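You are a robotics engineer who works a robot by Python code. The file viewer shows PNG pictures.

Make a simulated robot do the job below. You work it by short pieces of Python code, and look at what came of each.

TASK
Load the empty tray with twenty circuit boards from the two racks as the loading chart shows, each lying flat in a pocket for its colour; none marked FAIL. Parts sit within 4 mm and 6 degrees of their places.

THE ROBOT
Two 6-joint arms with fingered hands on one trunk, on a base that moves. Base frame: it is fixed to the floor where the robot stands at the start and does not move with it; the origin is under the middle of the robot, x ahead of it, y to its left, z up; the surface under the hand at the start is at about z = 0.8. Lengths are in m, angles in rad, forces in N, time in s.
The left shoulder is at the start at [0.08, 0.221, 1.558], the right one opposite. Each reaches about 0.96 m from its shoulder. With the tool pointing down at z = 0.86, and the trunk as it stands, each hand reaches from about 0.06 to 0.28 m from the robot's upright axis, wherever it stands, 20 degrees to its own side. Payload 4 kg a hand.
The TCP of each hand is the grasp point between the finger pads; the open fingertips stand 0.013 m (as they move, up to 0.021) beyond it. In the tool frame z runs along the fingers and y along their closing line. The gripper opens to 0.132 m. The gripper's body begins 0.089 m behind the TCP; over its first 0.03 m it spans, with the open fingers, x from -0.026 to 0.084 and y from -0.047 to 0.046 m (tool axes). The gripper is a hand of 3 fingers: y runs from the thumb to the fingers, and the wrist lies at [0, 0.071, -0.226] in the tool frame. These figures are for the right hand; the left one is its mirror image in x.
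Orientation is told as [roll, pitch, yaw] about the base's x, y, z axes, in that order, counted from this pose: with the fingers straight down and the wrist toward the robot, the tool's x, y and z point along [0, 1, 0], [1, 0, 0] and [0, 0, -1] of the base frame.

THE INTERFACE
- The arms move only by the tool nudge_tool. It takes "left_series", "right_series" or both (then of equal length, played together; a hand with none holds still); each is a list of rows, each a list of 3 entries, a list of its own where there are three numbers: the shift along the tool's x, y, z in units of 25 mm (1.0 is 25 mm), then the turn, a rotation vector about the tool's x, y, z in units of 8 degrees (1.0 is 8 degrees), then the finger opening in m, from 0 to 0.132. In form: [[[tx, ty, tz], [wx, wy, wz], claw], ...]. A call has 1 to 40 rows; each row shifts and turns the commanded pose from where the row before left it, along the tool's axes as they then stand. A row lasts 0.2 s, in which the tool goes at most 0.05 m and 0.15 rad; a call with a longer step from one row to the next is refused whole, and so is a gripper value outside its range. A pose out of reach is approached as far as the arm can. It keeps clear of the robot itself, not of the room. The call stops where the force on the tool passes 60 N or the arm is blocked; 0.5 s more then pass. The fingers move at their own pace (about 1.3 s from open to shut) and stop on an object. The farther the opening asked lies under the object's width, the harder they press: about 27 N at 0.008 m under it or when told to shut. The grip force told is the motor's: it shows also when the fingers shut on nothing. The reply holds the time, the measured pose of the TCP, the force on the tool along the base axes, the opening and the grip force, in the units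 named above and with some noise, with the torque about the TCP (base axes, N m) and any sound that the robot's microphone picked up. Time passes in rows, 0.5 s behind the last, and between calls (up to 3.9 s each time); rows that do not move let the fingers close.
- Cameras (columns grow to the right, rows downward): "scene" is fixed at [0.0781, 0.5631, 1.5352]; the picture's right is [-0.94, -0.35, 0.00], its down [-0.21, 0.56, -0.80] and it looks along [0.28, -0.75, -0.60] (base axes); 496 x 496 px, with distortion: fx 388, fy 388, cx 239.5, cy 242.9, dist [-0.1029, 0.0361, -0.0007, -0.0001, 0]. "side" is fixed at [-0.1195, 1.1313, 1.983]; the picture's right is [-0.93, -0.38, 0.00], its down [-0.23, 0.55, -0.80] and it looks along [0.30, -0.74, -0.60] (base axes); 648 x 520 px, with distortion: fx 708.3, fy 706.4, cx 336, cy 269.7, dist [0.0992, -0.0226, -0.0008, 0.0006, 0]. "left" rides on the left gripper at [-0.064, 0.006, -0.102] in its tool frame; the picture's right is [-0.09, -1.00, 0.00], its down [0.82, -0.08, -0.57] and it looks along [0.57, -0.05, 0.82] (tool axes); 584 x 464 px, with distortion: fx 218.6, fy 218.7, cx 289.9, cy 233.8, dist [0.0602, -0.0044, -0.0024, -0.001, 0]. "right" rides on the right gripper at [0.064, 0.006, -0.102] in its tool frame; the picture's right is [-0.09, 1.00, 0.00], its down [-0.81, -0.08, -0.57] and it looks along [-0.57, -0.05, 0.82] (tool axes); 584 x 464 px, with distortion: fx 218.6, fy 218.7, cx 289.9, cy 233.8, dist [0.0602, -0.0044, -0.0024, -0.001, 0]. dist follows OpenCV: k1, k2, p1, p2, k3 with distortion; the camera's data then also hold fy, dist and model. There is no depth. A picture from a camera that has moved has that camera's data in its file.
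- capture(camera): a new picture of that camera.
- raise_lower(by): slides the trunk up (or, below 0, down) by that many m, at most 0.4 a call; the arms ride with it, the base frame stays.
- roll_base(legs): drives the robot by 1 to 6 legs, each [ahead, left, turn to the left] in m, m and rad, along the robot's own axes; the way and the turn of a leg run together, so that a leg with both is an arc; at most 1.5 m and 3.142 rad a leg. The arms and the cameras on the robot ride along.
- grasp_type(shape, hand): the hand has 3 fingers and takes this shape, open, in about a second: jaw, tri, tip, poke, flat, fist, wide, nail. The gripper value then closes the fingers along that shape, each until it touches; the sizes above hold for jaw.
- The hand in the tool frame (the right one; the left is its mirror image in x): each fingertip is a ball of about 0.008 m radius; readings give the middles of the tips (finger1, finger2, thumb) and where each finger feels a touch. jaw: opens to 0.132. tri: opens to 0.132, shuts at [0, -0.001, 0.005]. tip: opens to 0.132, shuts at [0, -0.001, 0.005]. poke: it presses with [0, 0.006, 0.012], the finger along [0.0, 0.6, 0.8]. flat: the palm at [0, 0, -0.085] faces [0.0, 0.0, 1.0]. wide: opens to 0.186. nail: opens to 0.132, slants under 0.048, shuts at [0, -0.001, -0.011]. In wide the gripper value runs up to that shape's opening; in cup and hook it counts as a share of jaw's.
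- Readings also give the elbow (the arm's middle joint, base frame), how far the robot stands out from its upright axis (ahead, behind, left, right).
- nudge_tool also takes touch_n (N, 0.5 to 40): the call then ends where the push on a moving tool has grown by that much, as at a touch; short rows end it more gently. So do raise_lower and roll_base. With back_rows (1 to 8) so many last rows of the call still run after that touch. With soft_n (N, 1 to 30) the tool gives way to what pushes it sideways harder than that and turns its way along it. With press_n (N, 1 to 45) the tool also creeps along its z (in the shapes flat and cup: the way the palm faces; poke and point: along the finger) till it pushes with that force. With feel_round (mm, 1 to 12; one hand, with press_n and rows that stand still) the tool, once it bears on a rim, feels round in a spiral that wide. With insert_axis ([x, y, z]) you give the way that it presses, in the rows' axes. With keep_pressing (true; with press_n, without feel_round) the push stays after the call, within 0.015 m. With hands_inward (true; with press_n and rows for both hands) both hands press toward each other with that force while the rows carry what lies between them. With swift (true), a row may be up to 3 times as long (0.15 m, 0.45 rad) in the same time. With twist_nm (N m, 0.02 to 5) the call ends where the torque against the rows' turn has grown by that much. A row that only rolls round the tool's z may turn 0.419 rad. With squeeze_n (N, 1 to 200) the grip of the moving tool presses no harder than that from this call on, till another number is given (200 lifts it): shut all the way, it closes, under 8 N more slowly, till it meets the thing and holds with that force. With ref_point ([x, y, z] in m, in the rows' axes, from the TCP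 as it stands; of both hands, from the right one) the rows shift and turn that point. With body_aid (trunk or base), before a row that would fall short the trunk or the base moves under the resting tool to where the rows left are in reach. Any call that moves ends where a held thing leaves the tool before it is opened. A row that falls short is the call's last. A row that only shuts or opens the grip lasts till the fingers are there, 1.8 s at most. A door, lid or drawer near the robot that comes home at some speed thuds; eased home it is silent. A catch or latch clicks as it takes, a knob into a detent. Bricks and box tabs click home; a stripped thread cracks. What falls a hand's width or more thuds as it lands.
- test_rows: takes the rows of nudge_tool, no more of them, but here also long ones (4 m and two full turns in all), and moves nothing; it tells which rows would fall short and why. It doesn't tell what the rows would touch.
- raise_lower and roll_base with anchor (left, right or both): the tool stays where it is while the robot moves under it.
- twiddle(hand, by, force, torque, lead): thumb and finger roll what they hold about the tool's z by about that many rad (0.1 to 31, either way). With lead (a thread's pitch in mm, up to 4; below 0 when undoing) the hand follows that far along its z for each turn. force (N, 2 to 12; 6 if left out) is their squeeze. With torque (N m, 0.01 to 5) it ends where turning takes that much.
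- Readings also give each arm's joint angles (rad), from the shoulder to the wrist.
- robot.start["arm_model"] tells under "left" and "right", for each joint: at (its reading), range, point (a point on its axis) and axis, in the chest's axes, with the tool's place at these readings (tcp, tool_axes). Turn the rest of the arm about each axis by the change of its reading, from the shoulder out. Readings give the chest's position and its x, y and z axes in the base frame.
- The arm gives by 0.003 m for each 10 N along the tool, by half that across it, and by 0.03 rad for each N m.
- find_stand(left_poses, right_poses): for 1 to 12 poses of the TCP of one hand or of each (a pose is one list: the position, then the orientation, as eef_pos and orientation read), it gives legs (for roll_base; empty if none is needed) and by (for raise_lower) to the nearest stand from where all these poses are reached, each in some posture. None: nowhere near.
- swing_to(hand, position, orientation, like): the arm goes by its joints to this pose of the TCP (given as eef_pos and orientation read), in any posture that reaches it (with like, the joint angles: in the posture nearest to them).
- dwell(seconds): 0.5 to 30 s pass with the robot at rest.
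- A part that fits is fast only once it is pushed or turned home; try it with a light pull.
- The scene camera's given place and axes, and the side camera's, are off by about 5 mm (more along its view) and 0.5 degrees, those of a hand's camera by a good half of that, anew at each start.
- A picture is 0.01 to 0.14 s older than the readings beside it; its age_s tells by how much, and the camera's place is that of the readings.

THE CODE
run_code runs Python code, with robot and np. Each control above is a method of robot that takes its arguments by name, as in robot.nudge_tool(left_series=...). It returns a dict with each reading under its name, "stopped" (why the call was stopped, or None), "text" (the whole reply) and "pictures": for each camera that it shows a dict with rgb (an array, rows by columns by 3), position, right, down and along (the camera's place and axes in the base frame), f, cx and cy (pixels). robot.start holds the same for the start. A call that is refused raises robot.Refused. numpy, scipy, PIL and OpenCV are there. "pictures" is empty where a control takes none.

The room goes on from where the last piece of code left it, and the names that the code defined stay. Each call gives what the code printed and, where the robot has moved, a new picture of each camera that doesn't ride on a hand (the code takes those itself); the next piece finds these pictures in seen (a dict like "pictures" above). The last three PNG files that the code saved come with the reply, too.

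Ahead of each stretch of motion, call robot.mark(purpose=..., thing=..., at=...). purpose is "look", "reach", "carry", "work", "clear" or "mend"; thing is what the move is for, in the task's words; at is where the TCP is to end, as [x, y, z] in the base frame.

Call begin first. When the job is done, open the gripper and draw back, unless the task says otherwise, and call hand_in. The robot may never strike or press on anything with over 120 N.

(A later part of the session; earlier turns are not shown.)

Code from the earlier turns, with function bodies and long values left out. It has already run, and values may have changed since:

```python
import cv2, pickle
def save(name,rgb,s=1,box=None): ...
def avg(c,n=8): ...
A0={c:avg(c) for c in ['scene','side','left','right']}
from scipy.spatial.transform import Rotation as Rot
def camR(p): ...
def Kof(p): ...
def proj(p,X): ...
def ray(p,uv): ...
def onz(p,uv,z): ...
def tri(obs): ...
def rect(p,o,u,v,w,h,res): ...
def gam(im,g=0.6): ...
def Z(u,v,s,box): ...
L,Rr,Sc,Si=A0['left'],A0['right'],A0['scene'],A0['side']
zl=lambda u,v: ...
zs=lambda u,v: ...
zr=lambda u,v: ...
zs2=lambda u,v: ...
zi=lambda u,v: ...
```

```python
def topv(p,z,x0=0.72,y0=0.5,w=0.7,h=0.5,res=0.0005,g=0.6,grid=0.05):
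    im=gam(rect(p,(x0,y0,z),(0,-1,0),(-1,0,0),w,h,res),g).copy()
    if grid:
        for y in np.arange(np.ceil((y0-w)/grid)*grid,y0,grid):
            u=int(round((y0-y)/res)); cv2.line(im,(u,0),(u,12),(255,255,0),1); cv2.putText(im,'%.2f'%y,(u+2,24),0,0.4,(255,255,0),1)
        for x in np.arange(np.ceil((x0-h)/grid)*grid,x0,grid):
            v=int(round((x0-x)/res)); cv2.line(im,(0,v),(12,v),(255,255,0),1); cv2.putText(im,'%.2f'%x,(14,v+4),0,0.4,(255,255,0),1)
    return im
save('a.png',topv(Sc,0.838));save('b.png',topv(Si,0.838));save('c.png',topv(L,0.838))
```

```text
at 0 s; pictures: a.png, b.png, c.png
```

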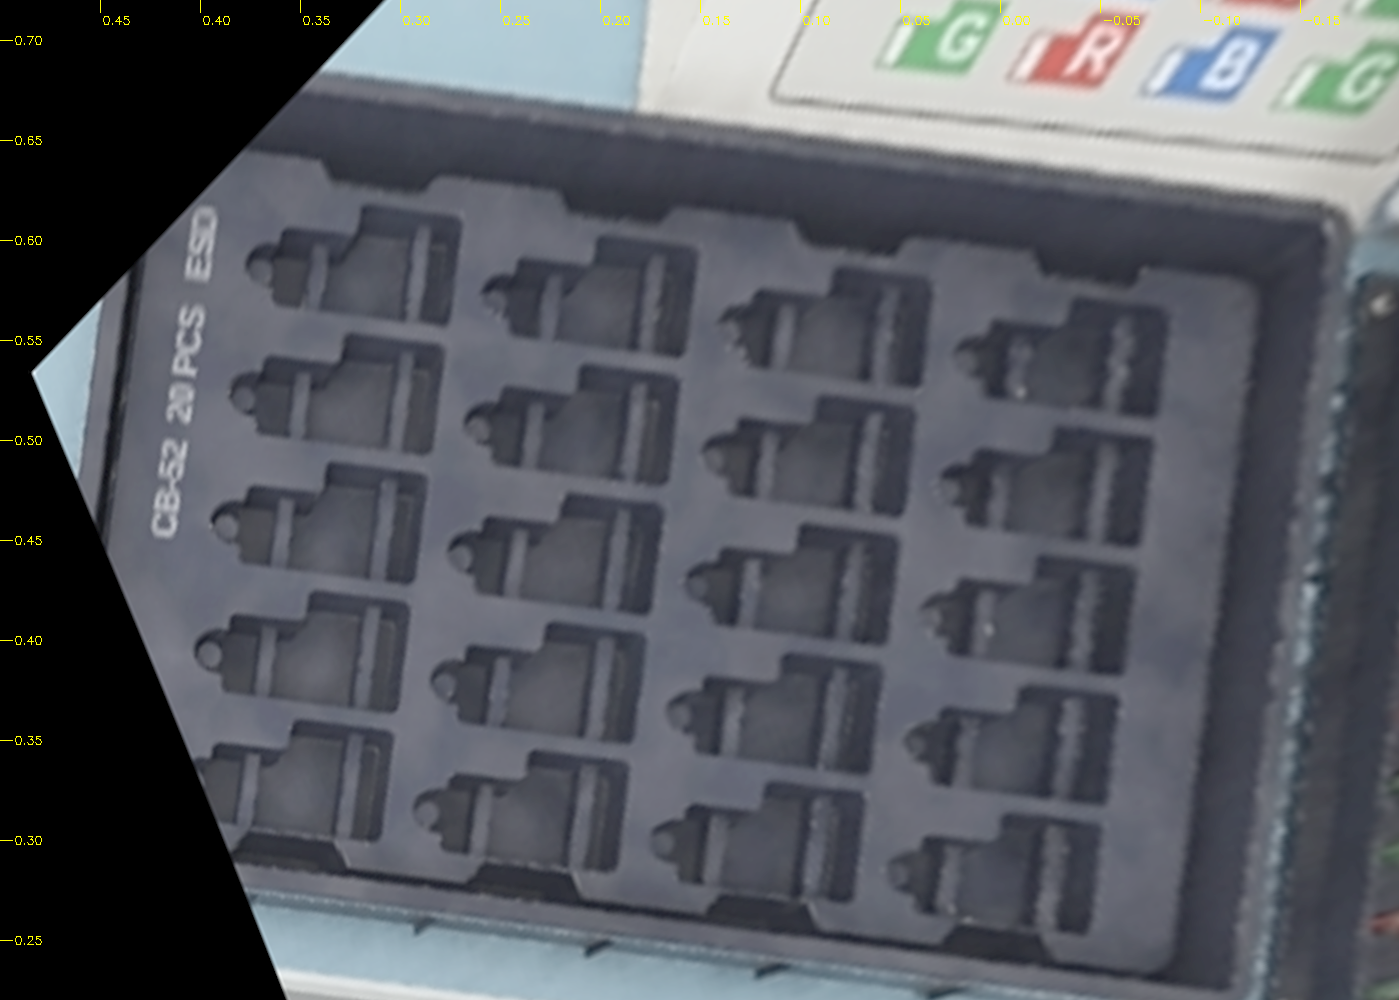

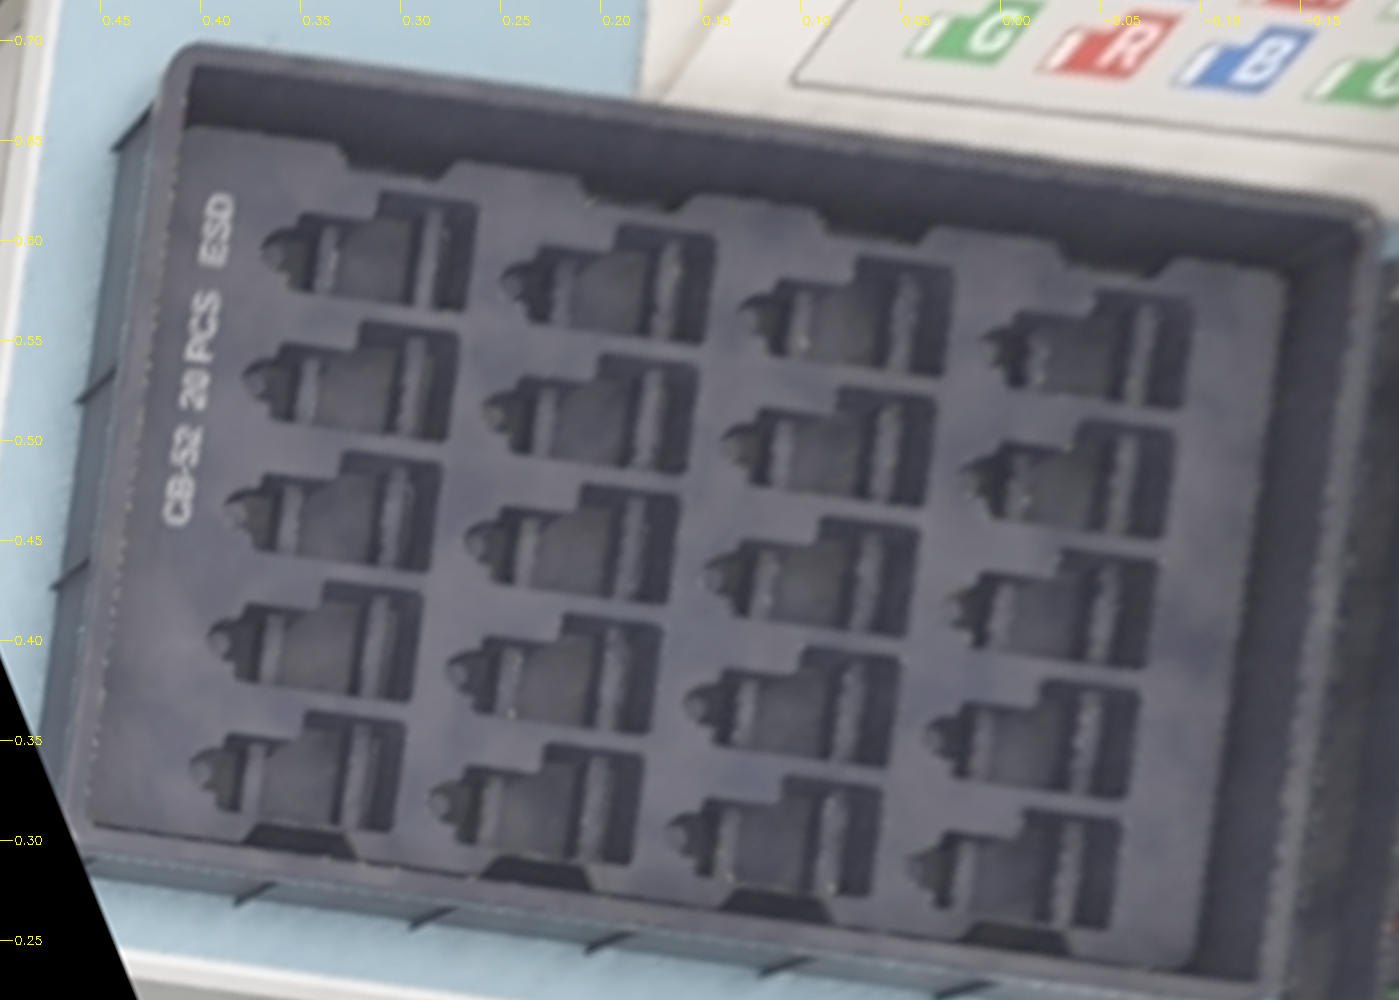

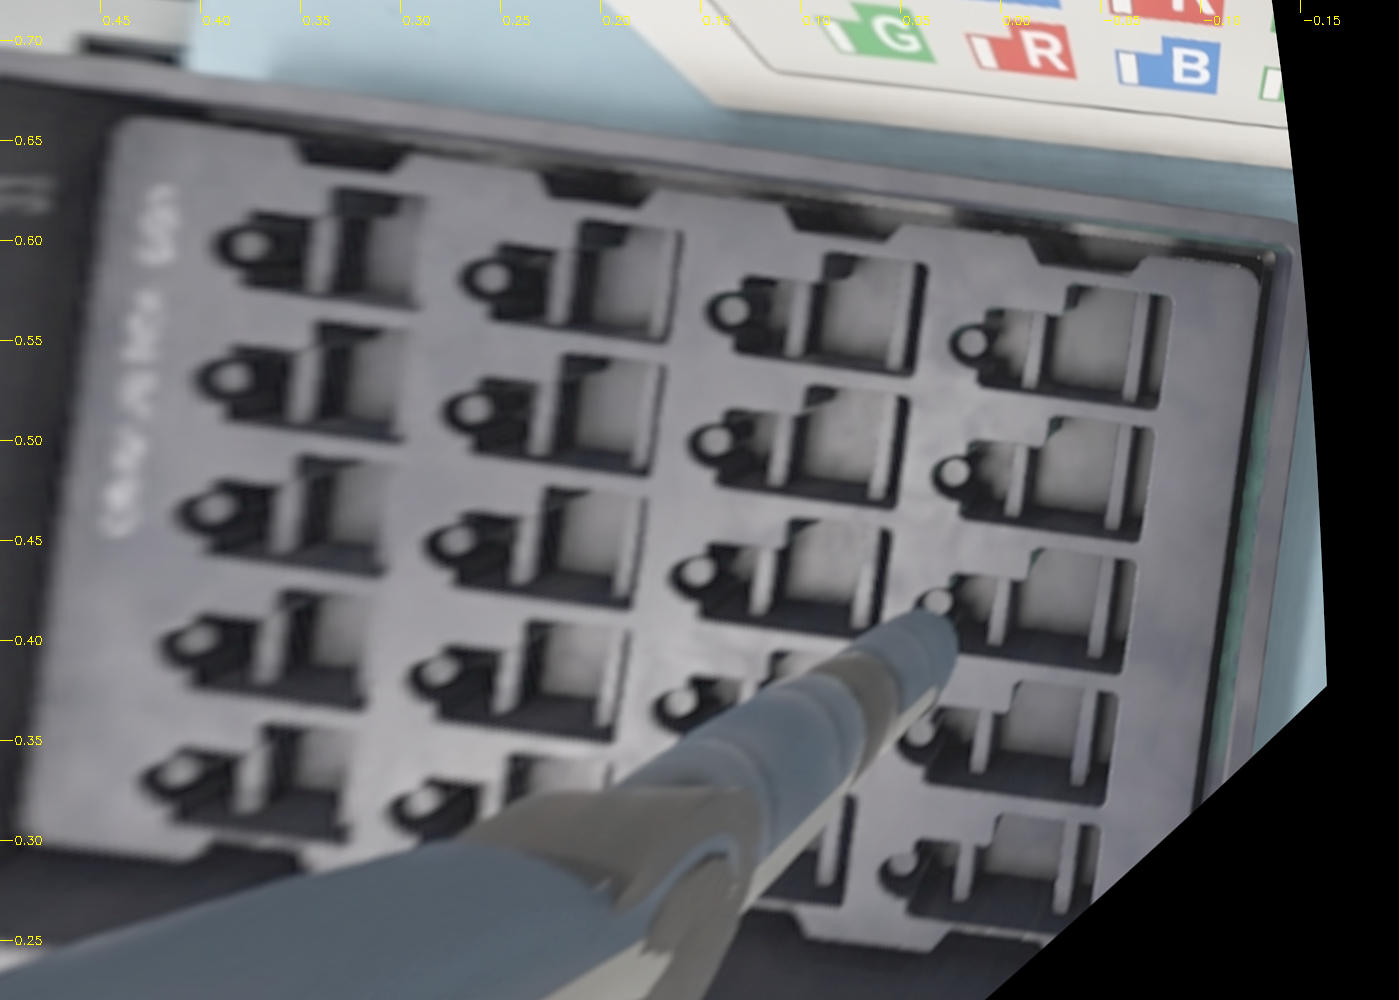

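```python
for n,uv in dict(top_near=(1010,455),top_far=(1012,680),b2n=(718,445),b2f=(755,672),g3n=(418,432),g3f=(492,662),con_n=(920,455),con_f=(930,650),far_n=(1028,1210),far_f=(1024,1310),r_n=(470,1210),r_f=(508,1305)).items():
    print(n,onz(Rr,zr(*uv),0.887).round(4))
save('a.png',topv(Rr,0.887,x0=0.66,y0=-0.18,w=0.33,h=0.33,res=0.0003,g=0.8))
save('b.png',topv(Sc,0.887,x0=0.66,y0=-0.15,w=0.36,h=0.48,res=0.0004,g=0.8))
save('c.png',topv(Si,0.887,x0=0.66,y0=-0.15,w=0.36,h=0.48,res=0.0004,g=0.8))
```

```text
top_near [[ 0.5825 -0.239   0.887 ]]
top_far [[ 0.5771 -0.2768  0.887 ]]
b2n [[ 0.5441 -0.2341  0.887 ]]
b2f [[ 0.539  -0.2717  0.887 ]]
g3n [[ 0.506  -0.2291  0.887 ]]
g3f [[ 0.5012 -0.2664  0.887 ]]
con_n [[ 0.5705 -0.2379  0.887 ]]
con_f [[ 0.5658 -0.2701  0.887 ]]
far_n [[ 0.5597 -0.4166  0.887 ]]
far_f [[ 0.5533 -0.4556  0.887 ]]
r_n [[ 0.4454 -0.4032  0.887 ]]
r_f [[ 0.4401 -0.4397  0.887 ]]
at 0 s; pictures: a.png, b.png, c.png
```

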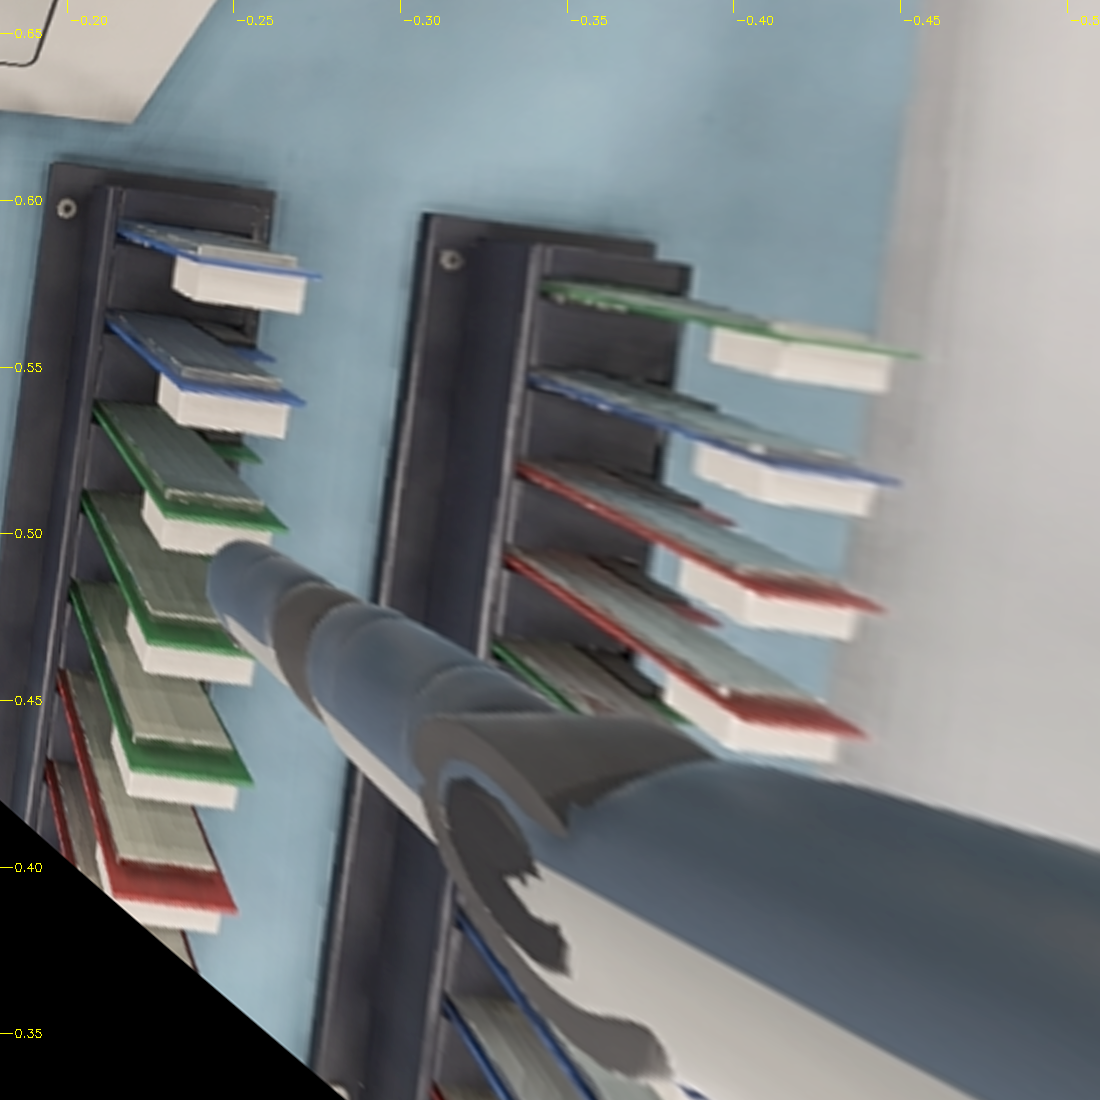

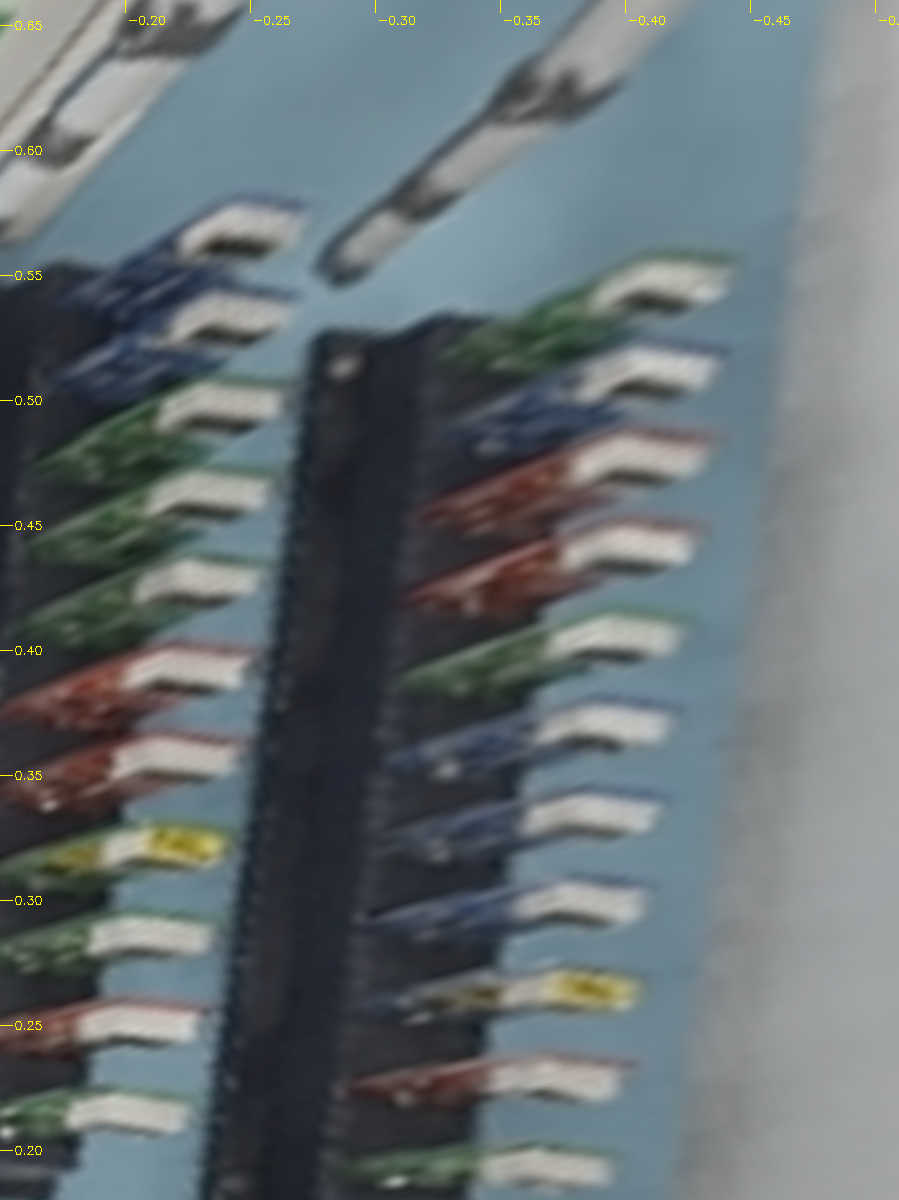

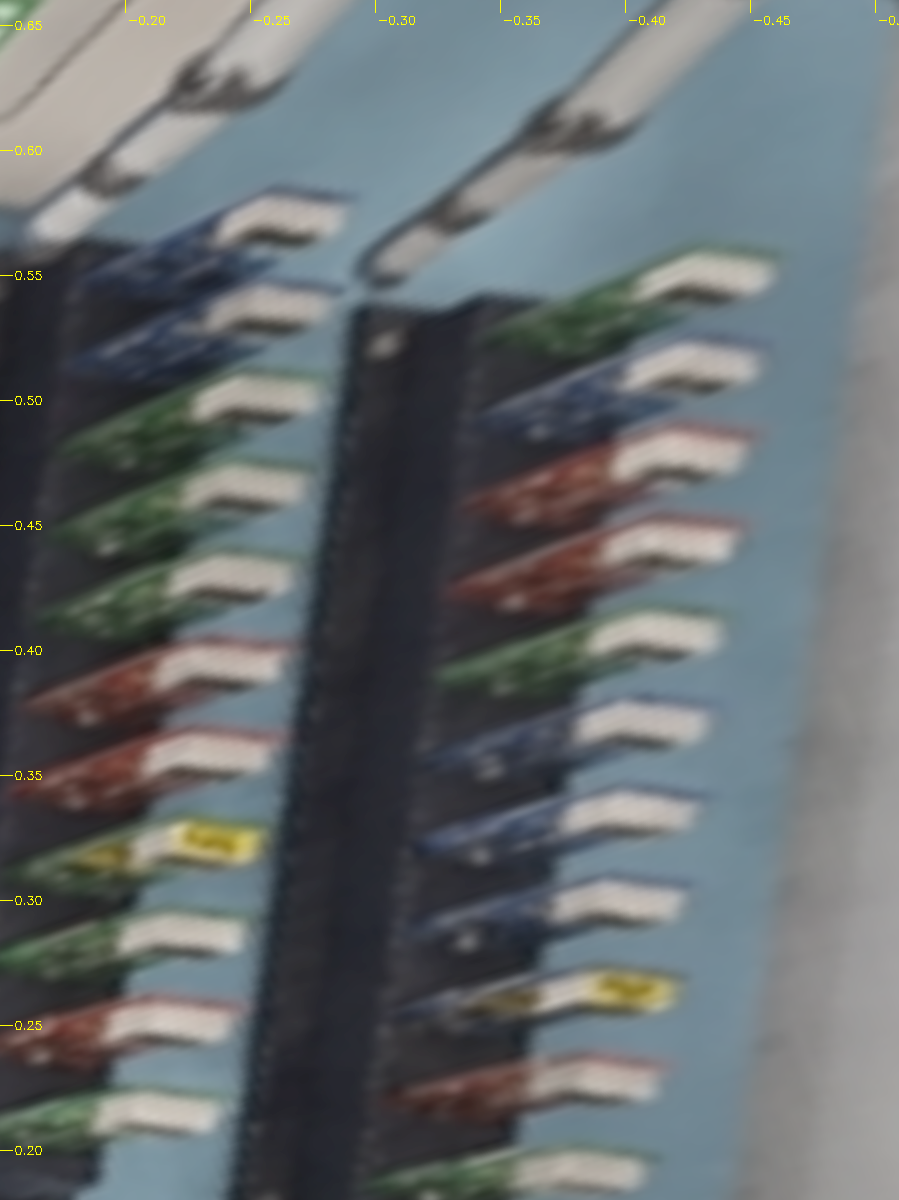

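```python
AM=robot.start['arm_model']
R0=np.array([[0,1,0],[1,0,0],[0,0,-1.]]).T
def ori2R(o): return Rot.from_euler('xyz',o).as_matrix()@R0
def R2ori(R): return Rot.from_matrix(R@R0.T).as_euler('xyz')
JI=[0,1,3,4,5,6]
def rodr(ax,t):
    K=np.array([[0,-ax[2],ax[1]],[ax[2],0,-ax[0]],[-ax[1],ax[0],0]]);return np.eye(3)+np.sin(t)*K+(1-np.cos(t))*K@K
MOD={}
for h in AM:
    m=AM[h]; ax=np.array(m['axis'])[JI]; ax/=np.linalg.norm(ax,axis=1,keepdims=True)
    T=np.array(m['tool_axes']).T; u,s,vt=np.linalg.svd(T)
    MOD[h]=dict(ax=ax,pt=np.array(m['point'])[JI],at=np.array(m['at'])[JI],rg=np.array(m['range'])[JI],tcp=np.array(m['tcp']),T=u@vt)
def fk(h,q,full=False):
    m=MOD[h];R=np.eye(3);t=np.zeros(3);P=[];Aa=[]
    for i in range(6):
        P.append(R@m['pt'][i]+t);Aa.append(R@m['ax'][i])
        Ri=rodr(m['ax'][i],q[i]-m['at'][i]); t=t+R@(m['pt'][i]-Ri@m['pt'][i]); R=R@Ri
    p=R@m['tcp']+t;RR=R@m['T']
    return (p,RR,np.array(P),np.array(Aa)) if full else (p,RR)
def ik(h,p,R,q0,it=60,clip=True):
    q=np.array(q0,float);rg=MOD[h]['rg']
    for i in range(it):
        pp,RR,P,Aa=fk(h,q,True)
        e=np.r_[p-pp,0.3*Rot.from_matrix(R@RR.T).as_rotvec()]
        if np.linalg.norm(e)<1e-5: break
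        J=np.r_[np.cross(Aa,pp-P).T,0.3*Aa.T]
        dq=np.linalg.solve(J.T@J+1e-4*np.eye(6),J.T@e); mx=np.abs(dq).max()
        q=q+dq*min(1,0.4/mx)
        if clip: q=np.clip(q,rg[:,0],rg[:,1])
    return q,np.linalg.norm(e)
def margin(h,q): rg=MOD[h]['rg']; return np.minimum(q-rg[:,0],rg[:,1]-q)
yawT=np.radians(-8.0); yawR=np.radians(-7.5)
def Rz(a): return Rot.from_euler('z',a).as_matrix()
def boardR(where,yaw):   # columns s,a,n
    if where=='rack': M=np.array([[0,-1,0],[0,0,1],[-1,0,0.]]).T
    else: M=np.eye(3)
    return Rz(yaw)@M
def graspR(th,sg):  # tool axes in board frame (s,a,n); y_tool = sg*s
    z=-np.array([0,np.cos(th),np.sin(th)]);y=np.array([sg,0,0.]);return np.c_[np.cross(y,z),y,z]
picks=[np.array([x,y,0.881]) for x,y in [(0.572,-0.257),(0.215,-0.208),(0.55,-0.435),(0.193,-0.385)]]
places=[np.array([x,y,0.845]) for x,y in [(0.545,-0.002),(0.283,0.033),(0.593,0.355),(0.33,0.39)]]
rng=np.random.default_rng(0)
def iks(h,p,R,n=12):
    S=[];rg=MOD[h]['rg']
    for k in range(n):
        q,e=ik(h,p,R,rng.uniform(rg[:,0],rg[:,1])*np.array([.4,.5,1,1,1,1]))
        if e<1e-3 and not any(np.abs(q-s).max()<0.05 for s in S): S.append(q)
    return S
np.set_printoptions(precision=3,suppress=True,linewidth=160)
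import time;t0=time.time()
for h,sg,th in [('left',1,40),('right',-1,40),('left',-1,58),('right',1,58)]:
  for cz in [1.35]:
    print(h,sg,th,cz)
    ch=np.array([0.006,0,cz])
    for p in picks: print('  pick',p,[s.round(2) for s in iks(h,p-ch,boardR('rack',yawR)@graspR(np.radians(th),sg))])
    for p in places: print('  place',p,[s.round(2) for s in iks(h,p-ch,boardR('tray',yawT)@graspR(np.radians(th+8),sg))])
print(time.time()-t0)
```

```text
left 1 40 1.35
  pick [ 0.572 -0.257  0.881] [array([-1.  ,  0.77,  0.75,  2.22,  1.72,  2.66]), array([-1.  ,  0.77,  0.75, -0.92, -1.72, -0.48])]
  pick [ 0.215 -0.208  0.881] []
  pick [ 0.55  -0.435  0.881] []
  pick [ 0.193 -0.385  0.881] []
  place [ 0.545 -0.002  0.845] []
  place [0.283 0.033 0.845] []
  place [0.593 0.355 0.845] []
  place [0.33  0.39  0.845] []
right -1 40 1.35
  pick [ 0.572 -0.257  0.881] [array([-0.14, -0.03,  1.94,  2.29,  1.49,  1.99]), array([-0.14, -0.04,  1.95, -0.85, -1.49, -1.15])]
  pick [ 0.215 -0.208  0.881] []
  pick [ 0.55  -0.435  0.881] [array([ 0.36, -0.04,  1.95, -0.59, -1.17, -1.52]), array([ 0.36, -0.04,  1.95,  2.55,  1.17,  1.62])]
  pick [ 0.193 -0.385  0.881] [array([ 1.86, -0.87,  2.48, -2.37,  1.  , -0.12])]
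  place [ 0.545 -0.002  0.845] [array([-0.74,  0.52,  1.07,  2.18,  1.57,  0.59]), array([-0.74,  0.51,  1.07, -0.96, -1.57, -2.55])]
  place [0.283 0.033 0.845] []
  place [0.593 0.355 0.845] []
  place [0.33  0.39  0.845] []
left -1 58 1.35
  pick [ 0.572 -0.257  0.881] [array([-0.89,  0.31,  1.36,  0.04, -0.52,  1.91])]
  pick [ 0.215 -0.208  0.881] [array([-1.71, -0.11,  1.87, -0.9 , -0.99,  2.96]), array([-1.71, -0.11,  1.87,  2.24,  0.99, -0.19])]
  pick [ 0.55  -0.435  0.881] []
  pick [ 0.193 -0.385  0.881] [array([-1.7 ,  0.37,  1.26,  2.18,  0.91, -0.07])]
  place [ 0.545 -0.002  0.845] [array([-0.29,  0.13,  1.74,  0.23, -1.12, -2.85])]
  place [0.283 0.033 0.845] [array([-0.55, -0.58,  2.36,  0.04, -0.99, -2.59])]
  place [0.593 0.355 0.845] [array([ 0.48,  0.36,  1.42, -2.45,  1.39, -0.45]), array([ 0.48,  0.36,  1.42,  0.69, -1.39,  2.69])]
  place [0.33  0.39  0.845] [array([ 0.95, -0.12,  2.02, -2.33,  1.79, -0.7 ]), array([ 0.95, -0.12,  2.02,  0.82, -1.79,  2.44])]
right 1 58 1.35
  pick [ 0.572 -0.257  0.881] [array([ 0.27, -0.21,  1.96,  0.97, -1.08,  0.86]), array([ 0.27, -0.21,  1.96, -2.17,  1.08, -2.28])]
  pick [ 0.215 -0.208  0.881] []
  pick [ 0.55  -0.435  0.881] [array([ 0.77, -0.02,  1.77, -2.01,  1.51, -2.53]), array([ 0.77, -0.02,  1.77,  1.13, -1.51,  0.61])]
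  pick [ 0.193 -0.385  0.881] []
  place [ 0.545 -0.002  0.845] []
  place [0.283 0.033 0.845] []
  place [0.593 0.355 0.845] []
  place [0.33  0.39  0.845] []
6.36788010597229
at 0 s; pictures: none, as the robot has not moved
```

```python
GEO={}
for h in MOD:
    q=np.zeros(6);p,RR,Pp,Aa=fk(h,q,True)
    print(h,'\n',Pp,'\n',Aa,p,'\n',RR)
    GEO[h]=dict(P=Pp,A=Aa,p=p,R=RR,wt=RR.T@(Pp[4]-p))
    print(GEO[h]['wt'])
```

```text
left 
 [[ 0.074  0.222  0.104]
 [ 0.074  0.222  0.   ]
 [ 0.114  0.222 -0.375]
 [ 0.076  0.222 -0.484]
 [ 0.077  0.221 -0.717]
 [ 0.077  0.221 -0.787]] 
 [[-0.004  0.001  1.   ]
 [ 0.    -1.     0.001]
 [ 0.    -1.     0.001]
 [-0.004  0.001  1.   ]
 [ 0.    -1.     0.001]
 [-0.004  0.001  1.   ]] [ 0.169  0.221 -0.935] 
 [[-0.     0.764  0.646]
 [ 1.     0.001 -0.001]
 [-0.001  0.646 -0.764]]
[ 0.     0.071 -0.226]
right 
 [[ 0.074 -0.22   0.104]
 [ 0.074 -0.22   0.001]
 [ 0.114 -0.22  -0.374]
 [ 0.076 -0.22  -0.484]
 [ 0.077 -0.22  -0.716]
 [ 0.077 -0.22  -0.786]] 
 [[ 0.004 -0.001 -1.   ]
 [ 0.    -1.     0.001]
 [ 0.    -1.     0.001]
 [ 0.004 -0.001 -1.   ]
 [ 0.    -1.     0.001]
 [ 0.004 -0.001 -1.   ]] [ 0.169 -0.22  -0.934] 
 [[ 0.     0.764  0.646]
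 [ 1.     0.001 -0.001]
 [-0.001  0.646 -0.764]]
[-0.     0.071 -0.226]
at 0 s; pictures: none, as the robot has not moved
```

```python
def Rx_(a): 
    a=np.asarray(a,float);c,s=np.cos(a),np.sin(a);o=np.ones_like(a);z=0*o;return np.stack([np.stack([o,z,z],-1),np.stack([z,c,-s],-1),np.stack([z,s,c],-1)],-2)
def Ry_(a): 
    a=np.asarray(a,float);c,s=np.cos(a),np.sin(a);o=np.ones_like(a);z=0*o;return np.stack([np.stack([c,z,s],-1),np.stack([z,o,z],-1),np.stack([-s,z,c],-1)],-2)
def Rz_(a): 
    a=np.asarray(a,float);c,s=np.cos(a),np.sin(a);o=np.ones_like(a);z=0*o;return np.stack([np.stack([c,-s,z],-1),np.stack([s,c,z],-1),np.stack([z,z,o],-1)],-2)
TT=np.array([[0,np.cos(np.radians(40)),np.sin(np.radians(40))],[1,0,0],[0,np.sin(np.radians(40)),-np.cos(np.radians(40))]])
WT=np.array([0,0.071,-0.226]); E1=np.array([0.0386,-0.375]);E2=np.array([-0.0386,-0.342])
l1,l2=np.linalg.norm(E1),np.linalg.norm(E2);a1=np.arctan2(E1[0],-E1[1]);a2=np.arctan2(E2[0],-E2[1])
RG=MOD['left']['rg']
def aik(h,p,R,stand,br):
    # stand: x,y,heading,chest z ; p(...,3),R(...,3,3); br=+-1 sign of q6
    sg=1 if h=='left' else -1
    H=Rz_(stand[2]); sh=np.array([stand[0],stand[1],stand[3]])+H@np.array([0.0805,0.221*sg,0])
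    w=(p+R@WT-sh)@H; Rl=H.T@R
    y=np.arctan2(w[...,1],w[...,0]);r=np.hypot(w[...,0],w[...,1]);d=np.hypot(r,w[...,2])
    c=(d*d-l1*l1-l2*l2)/(2*l1*l2);bend=np.arccos(np.clip(c,-1,1))
    u=np.arctan2(r,-w[...,2])-np.arctan2(l2*np.sin(bend),l1+l2*np.cos(bend))
    q2=u-a1;q4=bend+a1-a2
    M=np.swapaxes(Rz_(y)@Ry_(-(q2+q4)),-1,-2)@Rl@TT.T   # = Rz(A) Ry(B) Rz(C)
    B=-br*np.arccos(np.clip(M[...,2,2],-1,1)); sB=np.sign(B)
    A=np.arctan2(M[...,1,2]*sB,M[...,0,2]*sB);C=np.arctan2(M[...,2,1]*sB,-M[...,2,0]*sB)
    q=np.stack([y*sg,q2,q4,A*sg,-B,C*sg],-1)
    mg=np.minimum(q-RG[:,0],RG[:,1]-q); mg[...,2]=np.minimum(mg[...,2],np.where(c<1,bend-0.15,-(c-1)*5-0.15))
    el=sh+(np.stack([l1*np.sin(u)*np.cos(y),l1*np.sin(u)*np.sin(y),-l1*np.cos(u)],-1))@H.T
    return q,mg,el
S0=robot.start
for h in ['left','right']:
    print(aik(h,np.array(S0[h+'_eef_pos']),ori2R(S0[h+'_orientation']),(0,0,0,1.559),-1),S0[h+'_joint angles'])
def allposes(th,sg,tilt=8):
    Pp=[];RR=[]
    for a,b in [(picks[0],picks[1]),(picks[2],picks[3])]:
        for t in [0,.5,1]:
            for dz in [0,0.05]:
                Pp.append(a+(b-a)*t+[0,0,dz]);RR.append(boardR('rack',yawR)@graspR(np.radians(th),sg))
    for s in [0,.5,1]:
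        for t in [0,.5,1]:
          for dz in [0,0.04]:
            Pp.append((places[0]*(1-s)+places[1]*s)*(1-t)+(places[2]*(1-s)+places[3]*s)*t+[0,0,dz]);RR.append(boardR('tray',yawT)@graspR(np.radians(th+tilt),sg))
    return np.array(Pp),np.array(RR)
t0=time.time()
for h,sg,ths in [('left',1,[30,40]),('right',-1,[30,40]),('left',-1,[55,65]),('right',1,[55,65])]:
  for th in ths:
    Pp,RR=allposes(th,sg);res=[]
    for x in np.arange(-0.3,0.16,0.05):
      for y in np.arange(-0.5,0.51,0.05):
        for hd in [-0.6,-0.3,0,0.3,0.6]:
          for cz in np.arange(1.0,1.59,0.06):
            ms=[aik(h,Pp,RR,(x,y,hd,cz),br)[1].min(-1) for br in (-1,1)]
            res.append((np.maximum(*ms).min(),ms[0].min(),ms[1].min(),x,y,hd,cz))
    res=np.array(res);print(h,sg,th);print(res[np.argsort(-res[:,0])[:3]]);print(res[np.argsort(-res[:,1:3].max(1))[:2]],time.time()-t0)
```

```text
(array([-0.427,  0.968,  0.215,  0.278, -1.829,  0.41 ]), array([ 1.441,  1.196, -0.235,  2.584,  0.178,  2.592]), array([0.382, 0.084, 1.378])) [-0.428, 0.887, 0.0, 0.382, 0.284, -1.906, 0.433]
(array([-0.   ,  0.707,  0.588, -0.   , -1.994,  0.001]), array([1.867, 1.458, 0.223, 2.862, 0.013, 3.001]), array([ 0.353, -0.221,  1.299])) [0.0, 0.677, 0.0, 0.651, 0.0, -2.023, 0.0]
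left 1 30
[[-0.682 -0.682 -0.682  0.15  -0.05  -0.3    1.42 ]
 [-0.682 -0.682 -0.682  0.1   -0.    -0.6    1.42 ]
 [-0.693 -0.693 -0.693  0.15  -0.    -0.6    1.42 ]]
[[-0.682 -0.682 -0.682  0.15  -0.05  -0.3    1.42 ]
 [-0.682 -0.682 -0.682  0.1   -0.    -0.6    1.42 ]] 2.756934642791748
left 1 40
[[-0.572 -0.572 -0.572  0.15  -0.1   -0.3    1.48 ]
 [-0.572 -0.572 -0.572  0.1   -0.05  -0.6    1.48 ]
 [-0.641 -0.641 -0.641  0.15  -0.1   -0.6    1.48 ]]
[[-0.572 -0.572 -0.572  0.15  -0.1   -0.3    1.48 ]
 [-0.572 -0.572 -0.572  0.1   -0.05  -0.6    1.48 ]] 5.747366905212402
right -1 30
[[ 0.005 -0.135 -0.265  0.05   0.4   -0.6    1.24 ]
 [ 0.002 -0.116 -0.251 -0.05   0.4    0.     1.3  ]
 [-0.001 -0.131 -0.273 -0.15   0.35   0.3    1.24 ]]
[[-0.036 -0.08  -0.237  0.05   0.4    0.     1.42 ]
 [-0.022 -0.092 -0.262  0.1    0.4   -0.6    1.3  ]] 8.346333742141724
right -1 40
[[ 0.084 -0.13  -0.243  0.15   0.4   -0.6    1.42 ]
 [ 0.083 -0.068 -0.222  0.05   0.4   -0.6    1.3  ]
 [ 0.082 -0.114 -0.206  0.1    0.4   -0.6    1.36 ]]
[[-0.045 -0.054 -0.197  0.05   0.45   0.     1.36 ]
 [-0.028 -0.055 -0.138  0.1    0.4    0.     1.48 ]] 11.724581480026245
left -1 55
[[ 0.188 -0.11  -0.145 -0.    -0.05  -0.3    1.48 ]
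 [ 0.168 -0.122 -0.216 -0.2   -0.    -0.6    1.36 ]
 [ 0.168 -0.124 -0.193 -0.1   -0.05  -0.3    1.42 ]]
[[ 0.129 -0.138  0.032 -0.    -0.1   -0.3    1.48 ]
 [ 0.069  0.008 -0.11  -0.15   0.05  -0.6    1.36 ]] 15.116789817810059
left -1 65
[[ 0.123 -0.135 -0.057 -0.05  -0.15  -0.3    1.42 ]
 [ 0.121 -0.067 -0.191 -0.05  -0.2    0.     1.36 ]
 [ 0.1   -0.069 -0.267 -0.15  -0.1   -0.6    1.36 ]]
[[ 0.073 -0.099  0.073 -0.1   -0.05  -0.6    1.48 ]
 [ 0.072 -0.101  0.072 -0.05  -0.1   -0.3    1.48 ]] 18.018805742263794
right 1 55
[[-0.608 -0.608 -0.608  0.1    0.3    0.     1.42 ]
 [-0.61  -0.61  -0.61   0.1    0.25   0.3    1.48 ]
 [-0.647 -0.647 -0.647  0.05   0.25   0.3    1.42 ]]
[[-0.608 -0.608 -0.608  0.1    0.3    0.     1.42 ]
 [-0.61  -0.61  -0.61   0.1    0.25   0.3    1.48 ]] 21.929369688034058
right 1 65
[[-0.575 -0.575 -0.575 -0.     0.25   0.3    1.42 ]
 [-0.587 -0.587 -0.587  0.15   0.3   -0.3    1.42 ]
 [-0.609 -0.609 -0.609  0.1    0.3    0.     1.42 ]]
[[-0.575 -0.575 -0.575 -0.     0.25   0.3    1.42 ]
 [-0.587 -0.587 -0.587  0.15   0.3   -0.3    1.42 ]] 25.751703023910522
at 0 s; pictures: none, as the robot has not moved
```

```python
save('a.png',Sc['rgb'],2.5)
save('b.png',topv(Si,0.80,x0=1.0,y0=0.7,w=1.4,h=1.2,res=0.001,g=0.8,grid=0.1))
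save('c.png',topv(Si,0.0,x0=1.0,y0=0.7,w=1.8,h=1.5,res=0.0015,g=0.8,grid=0.1))
```

```text
at 0 s; pictures: a.png, b.png, c.png
```

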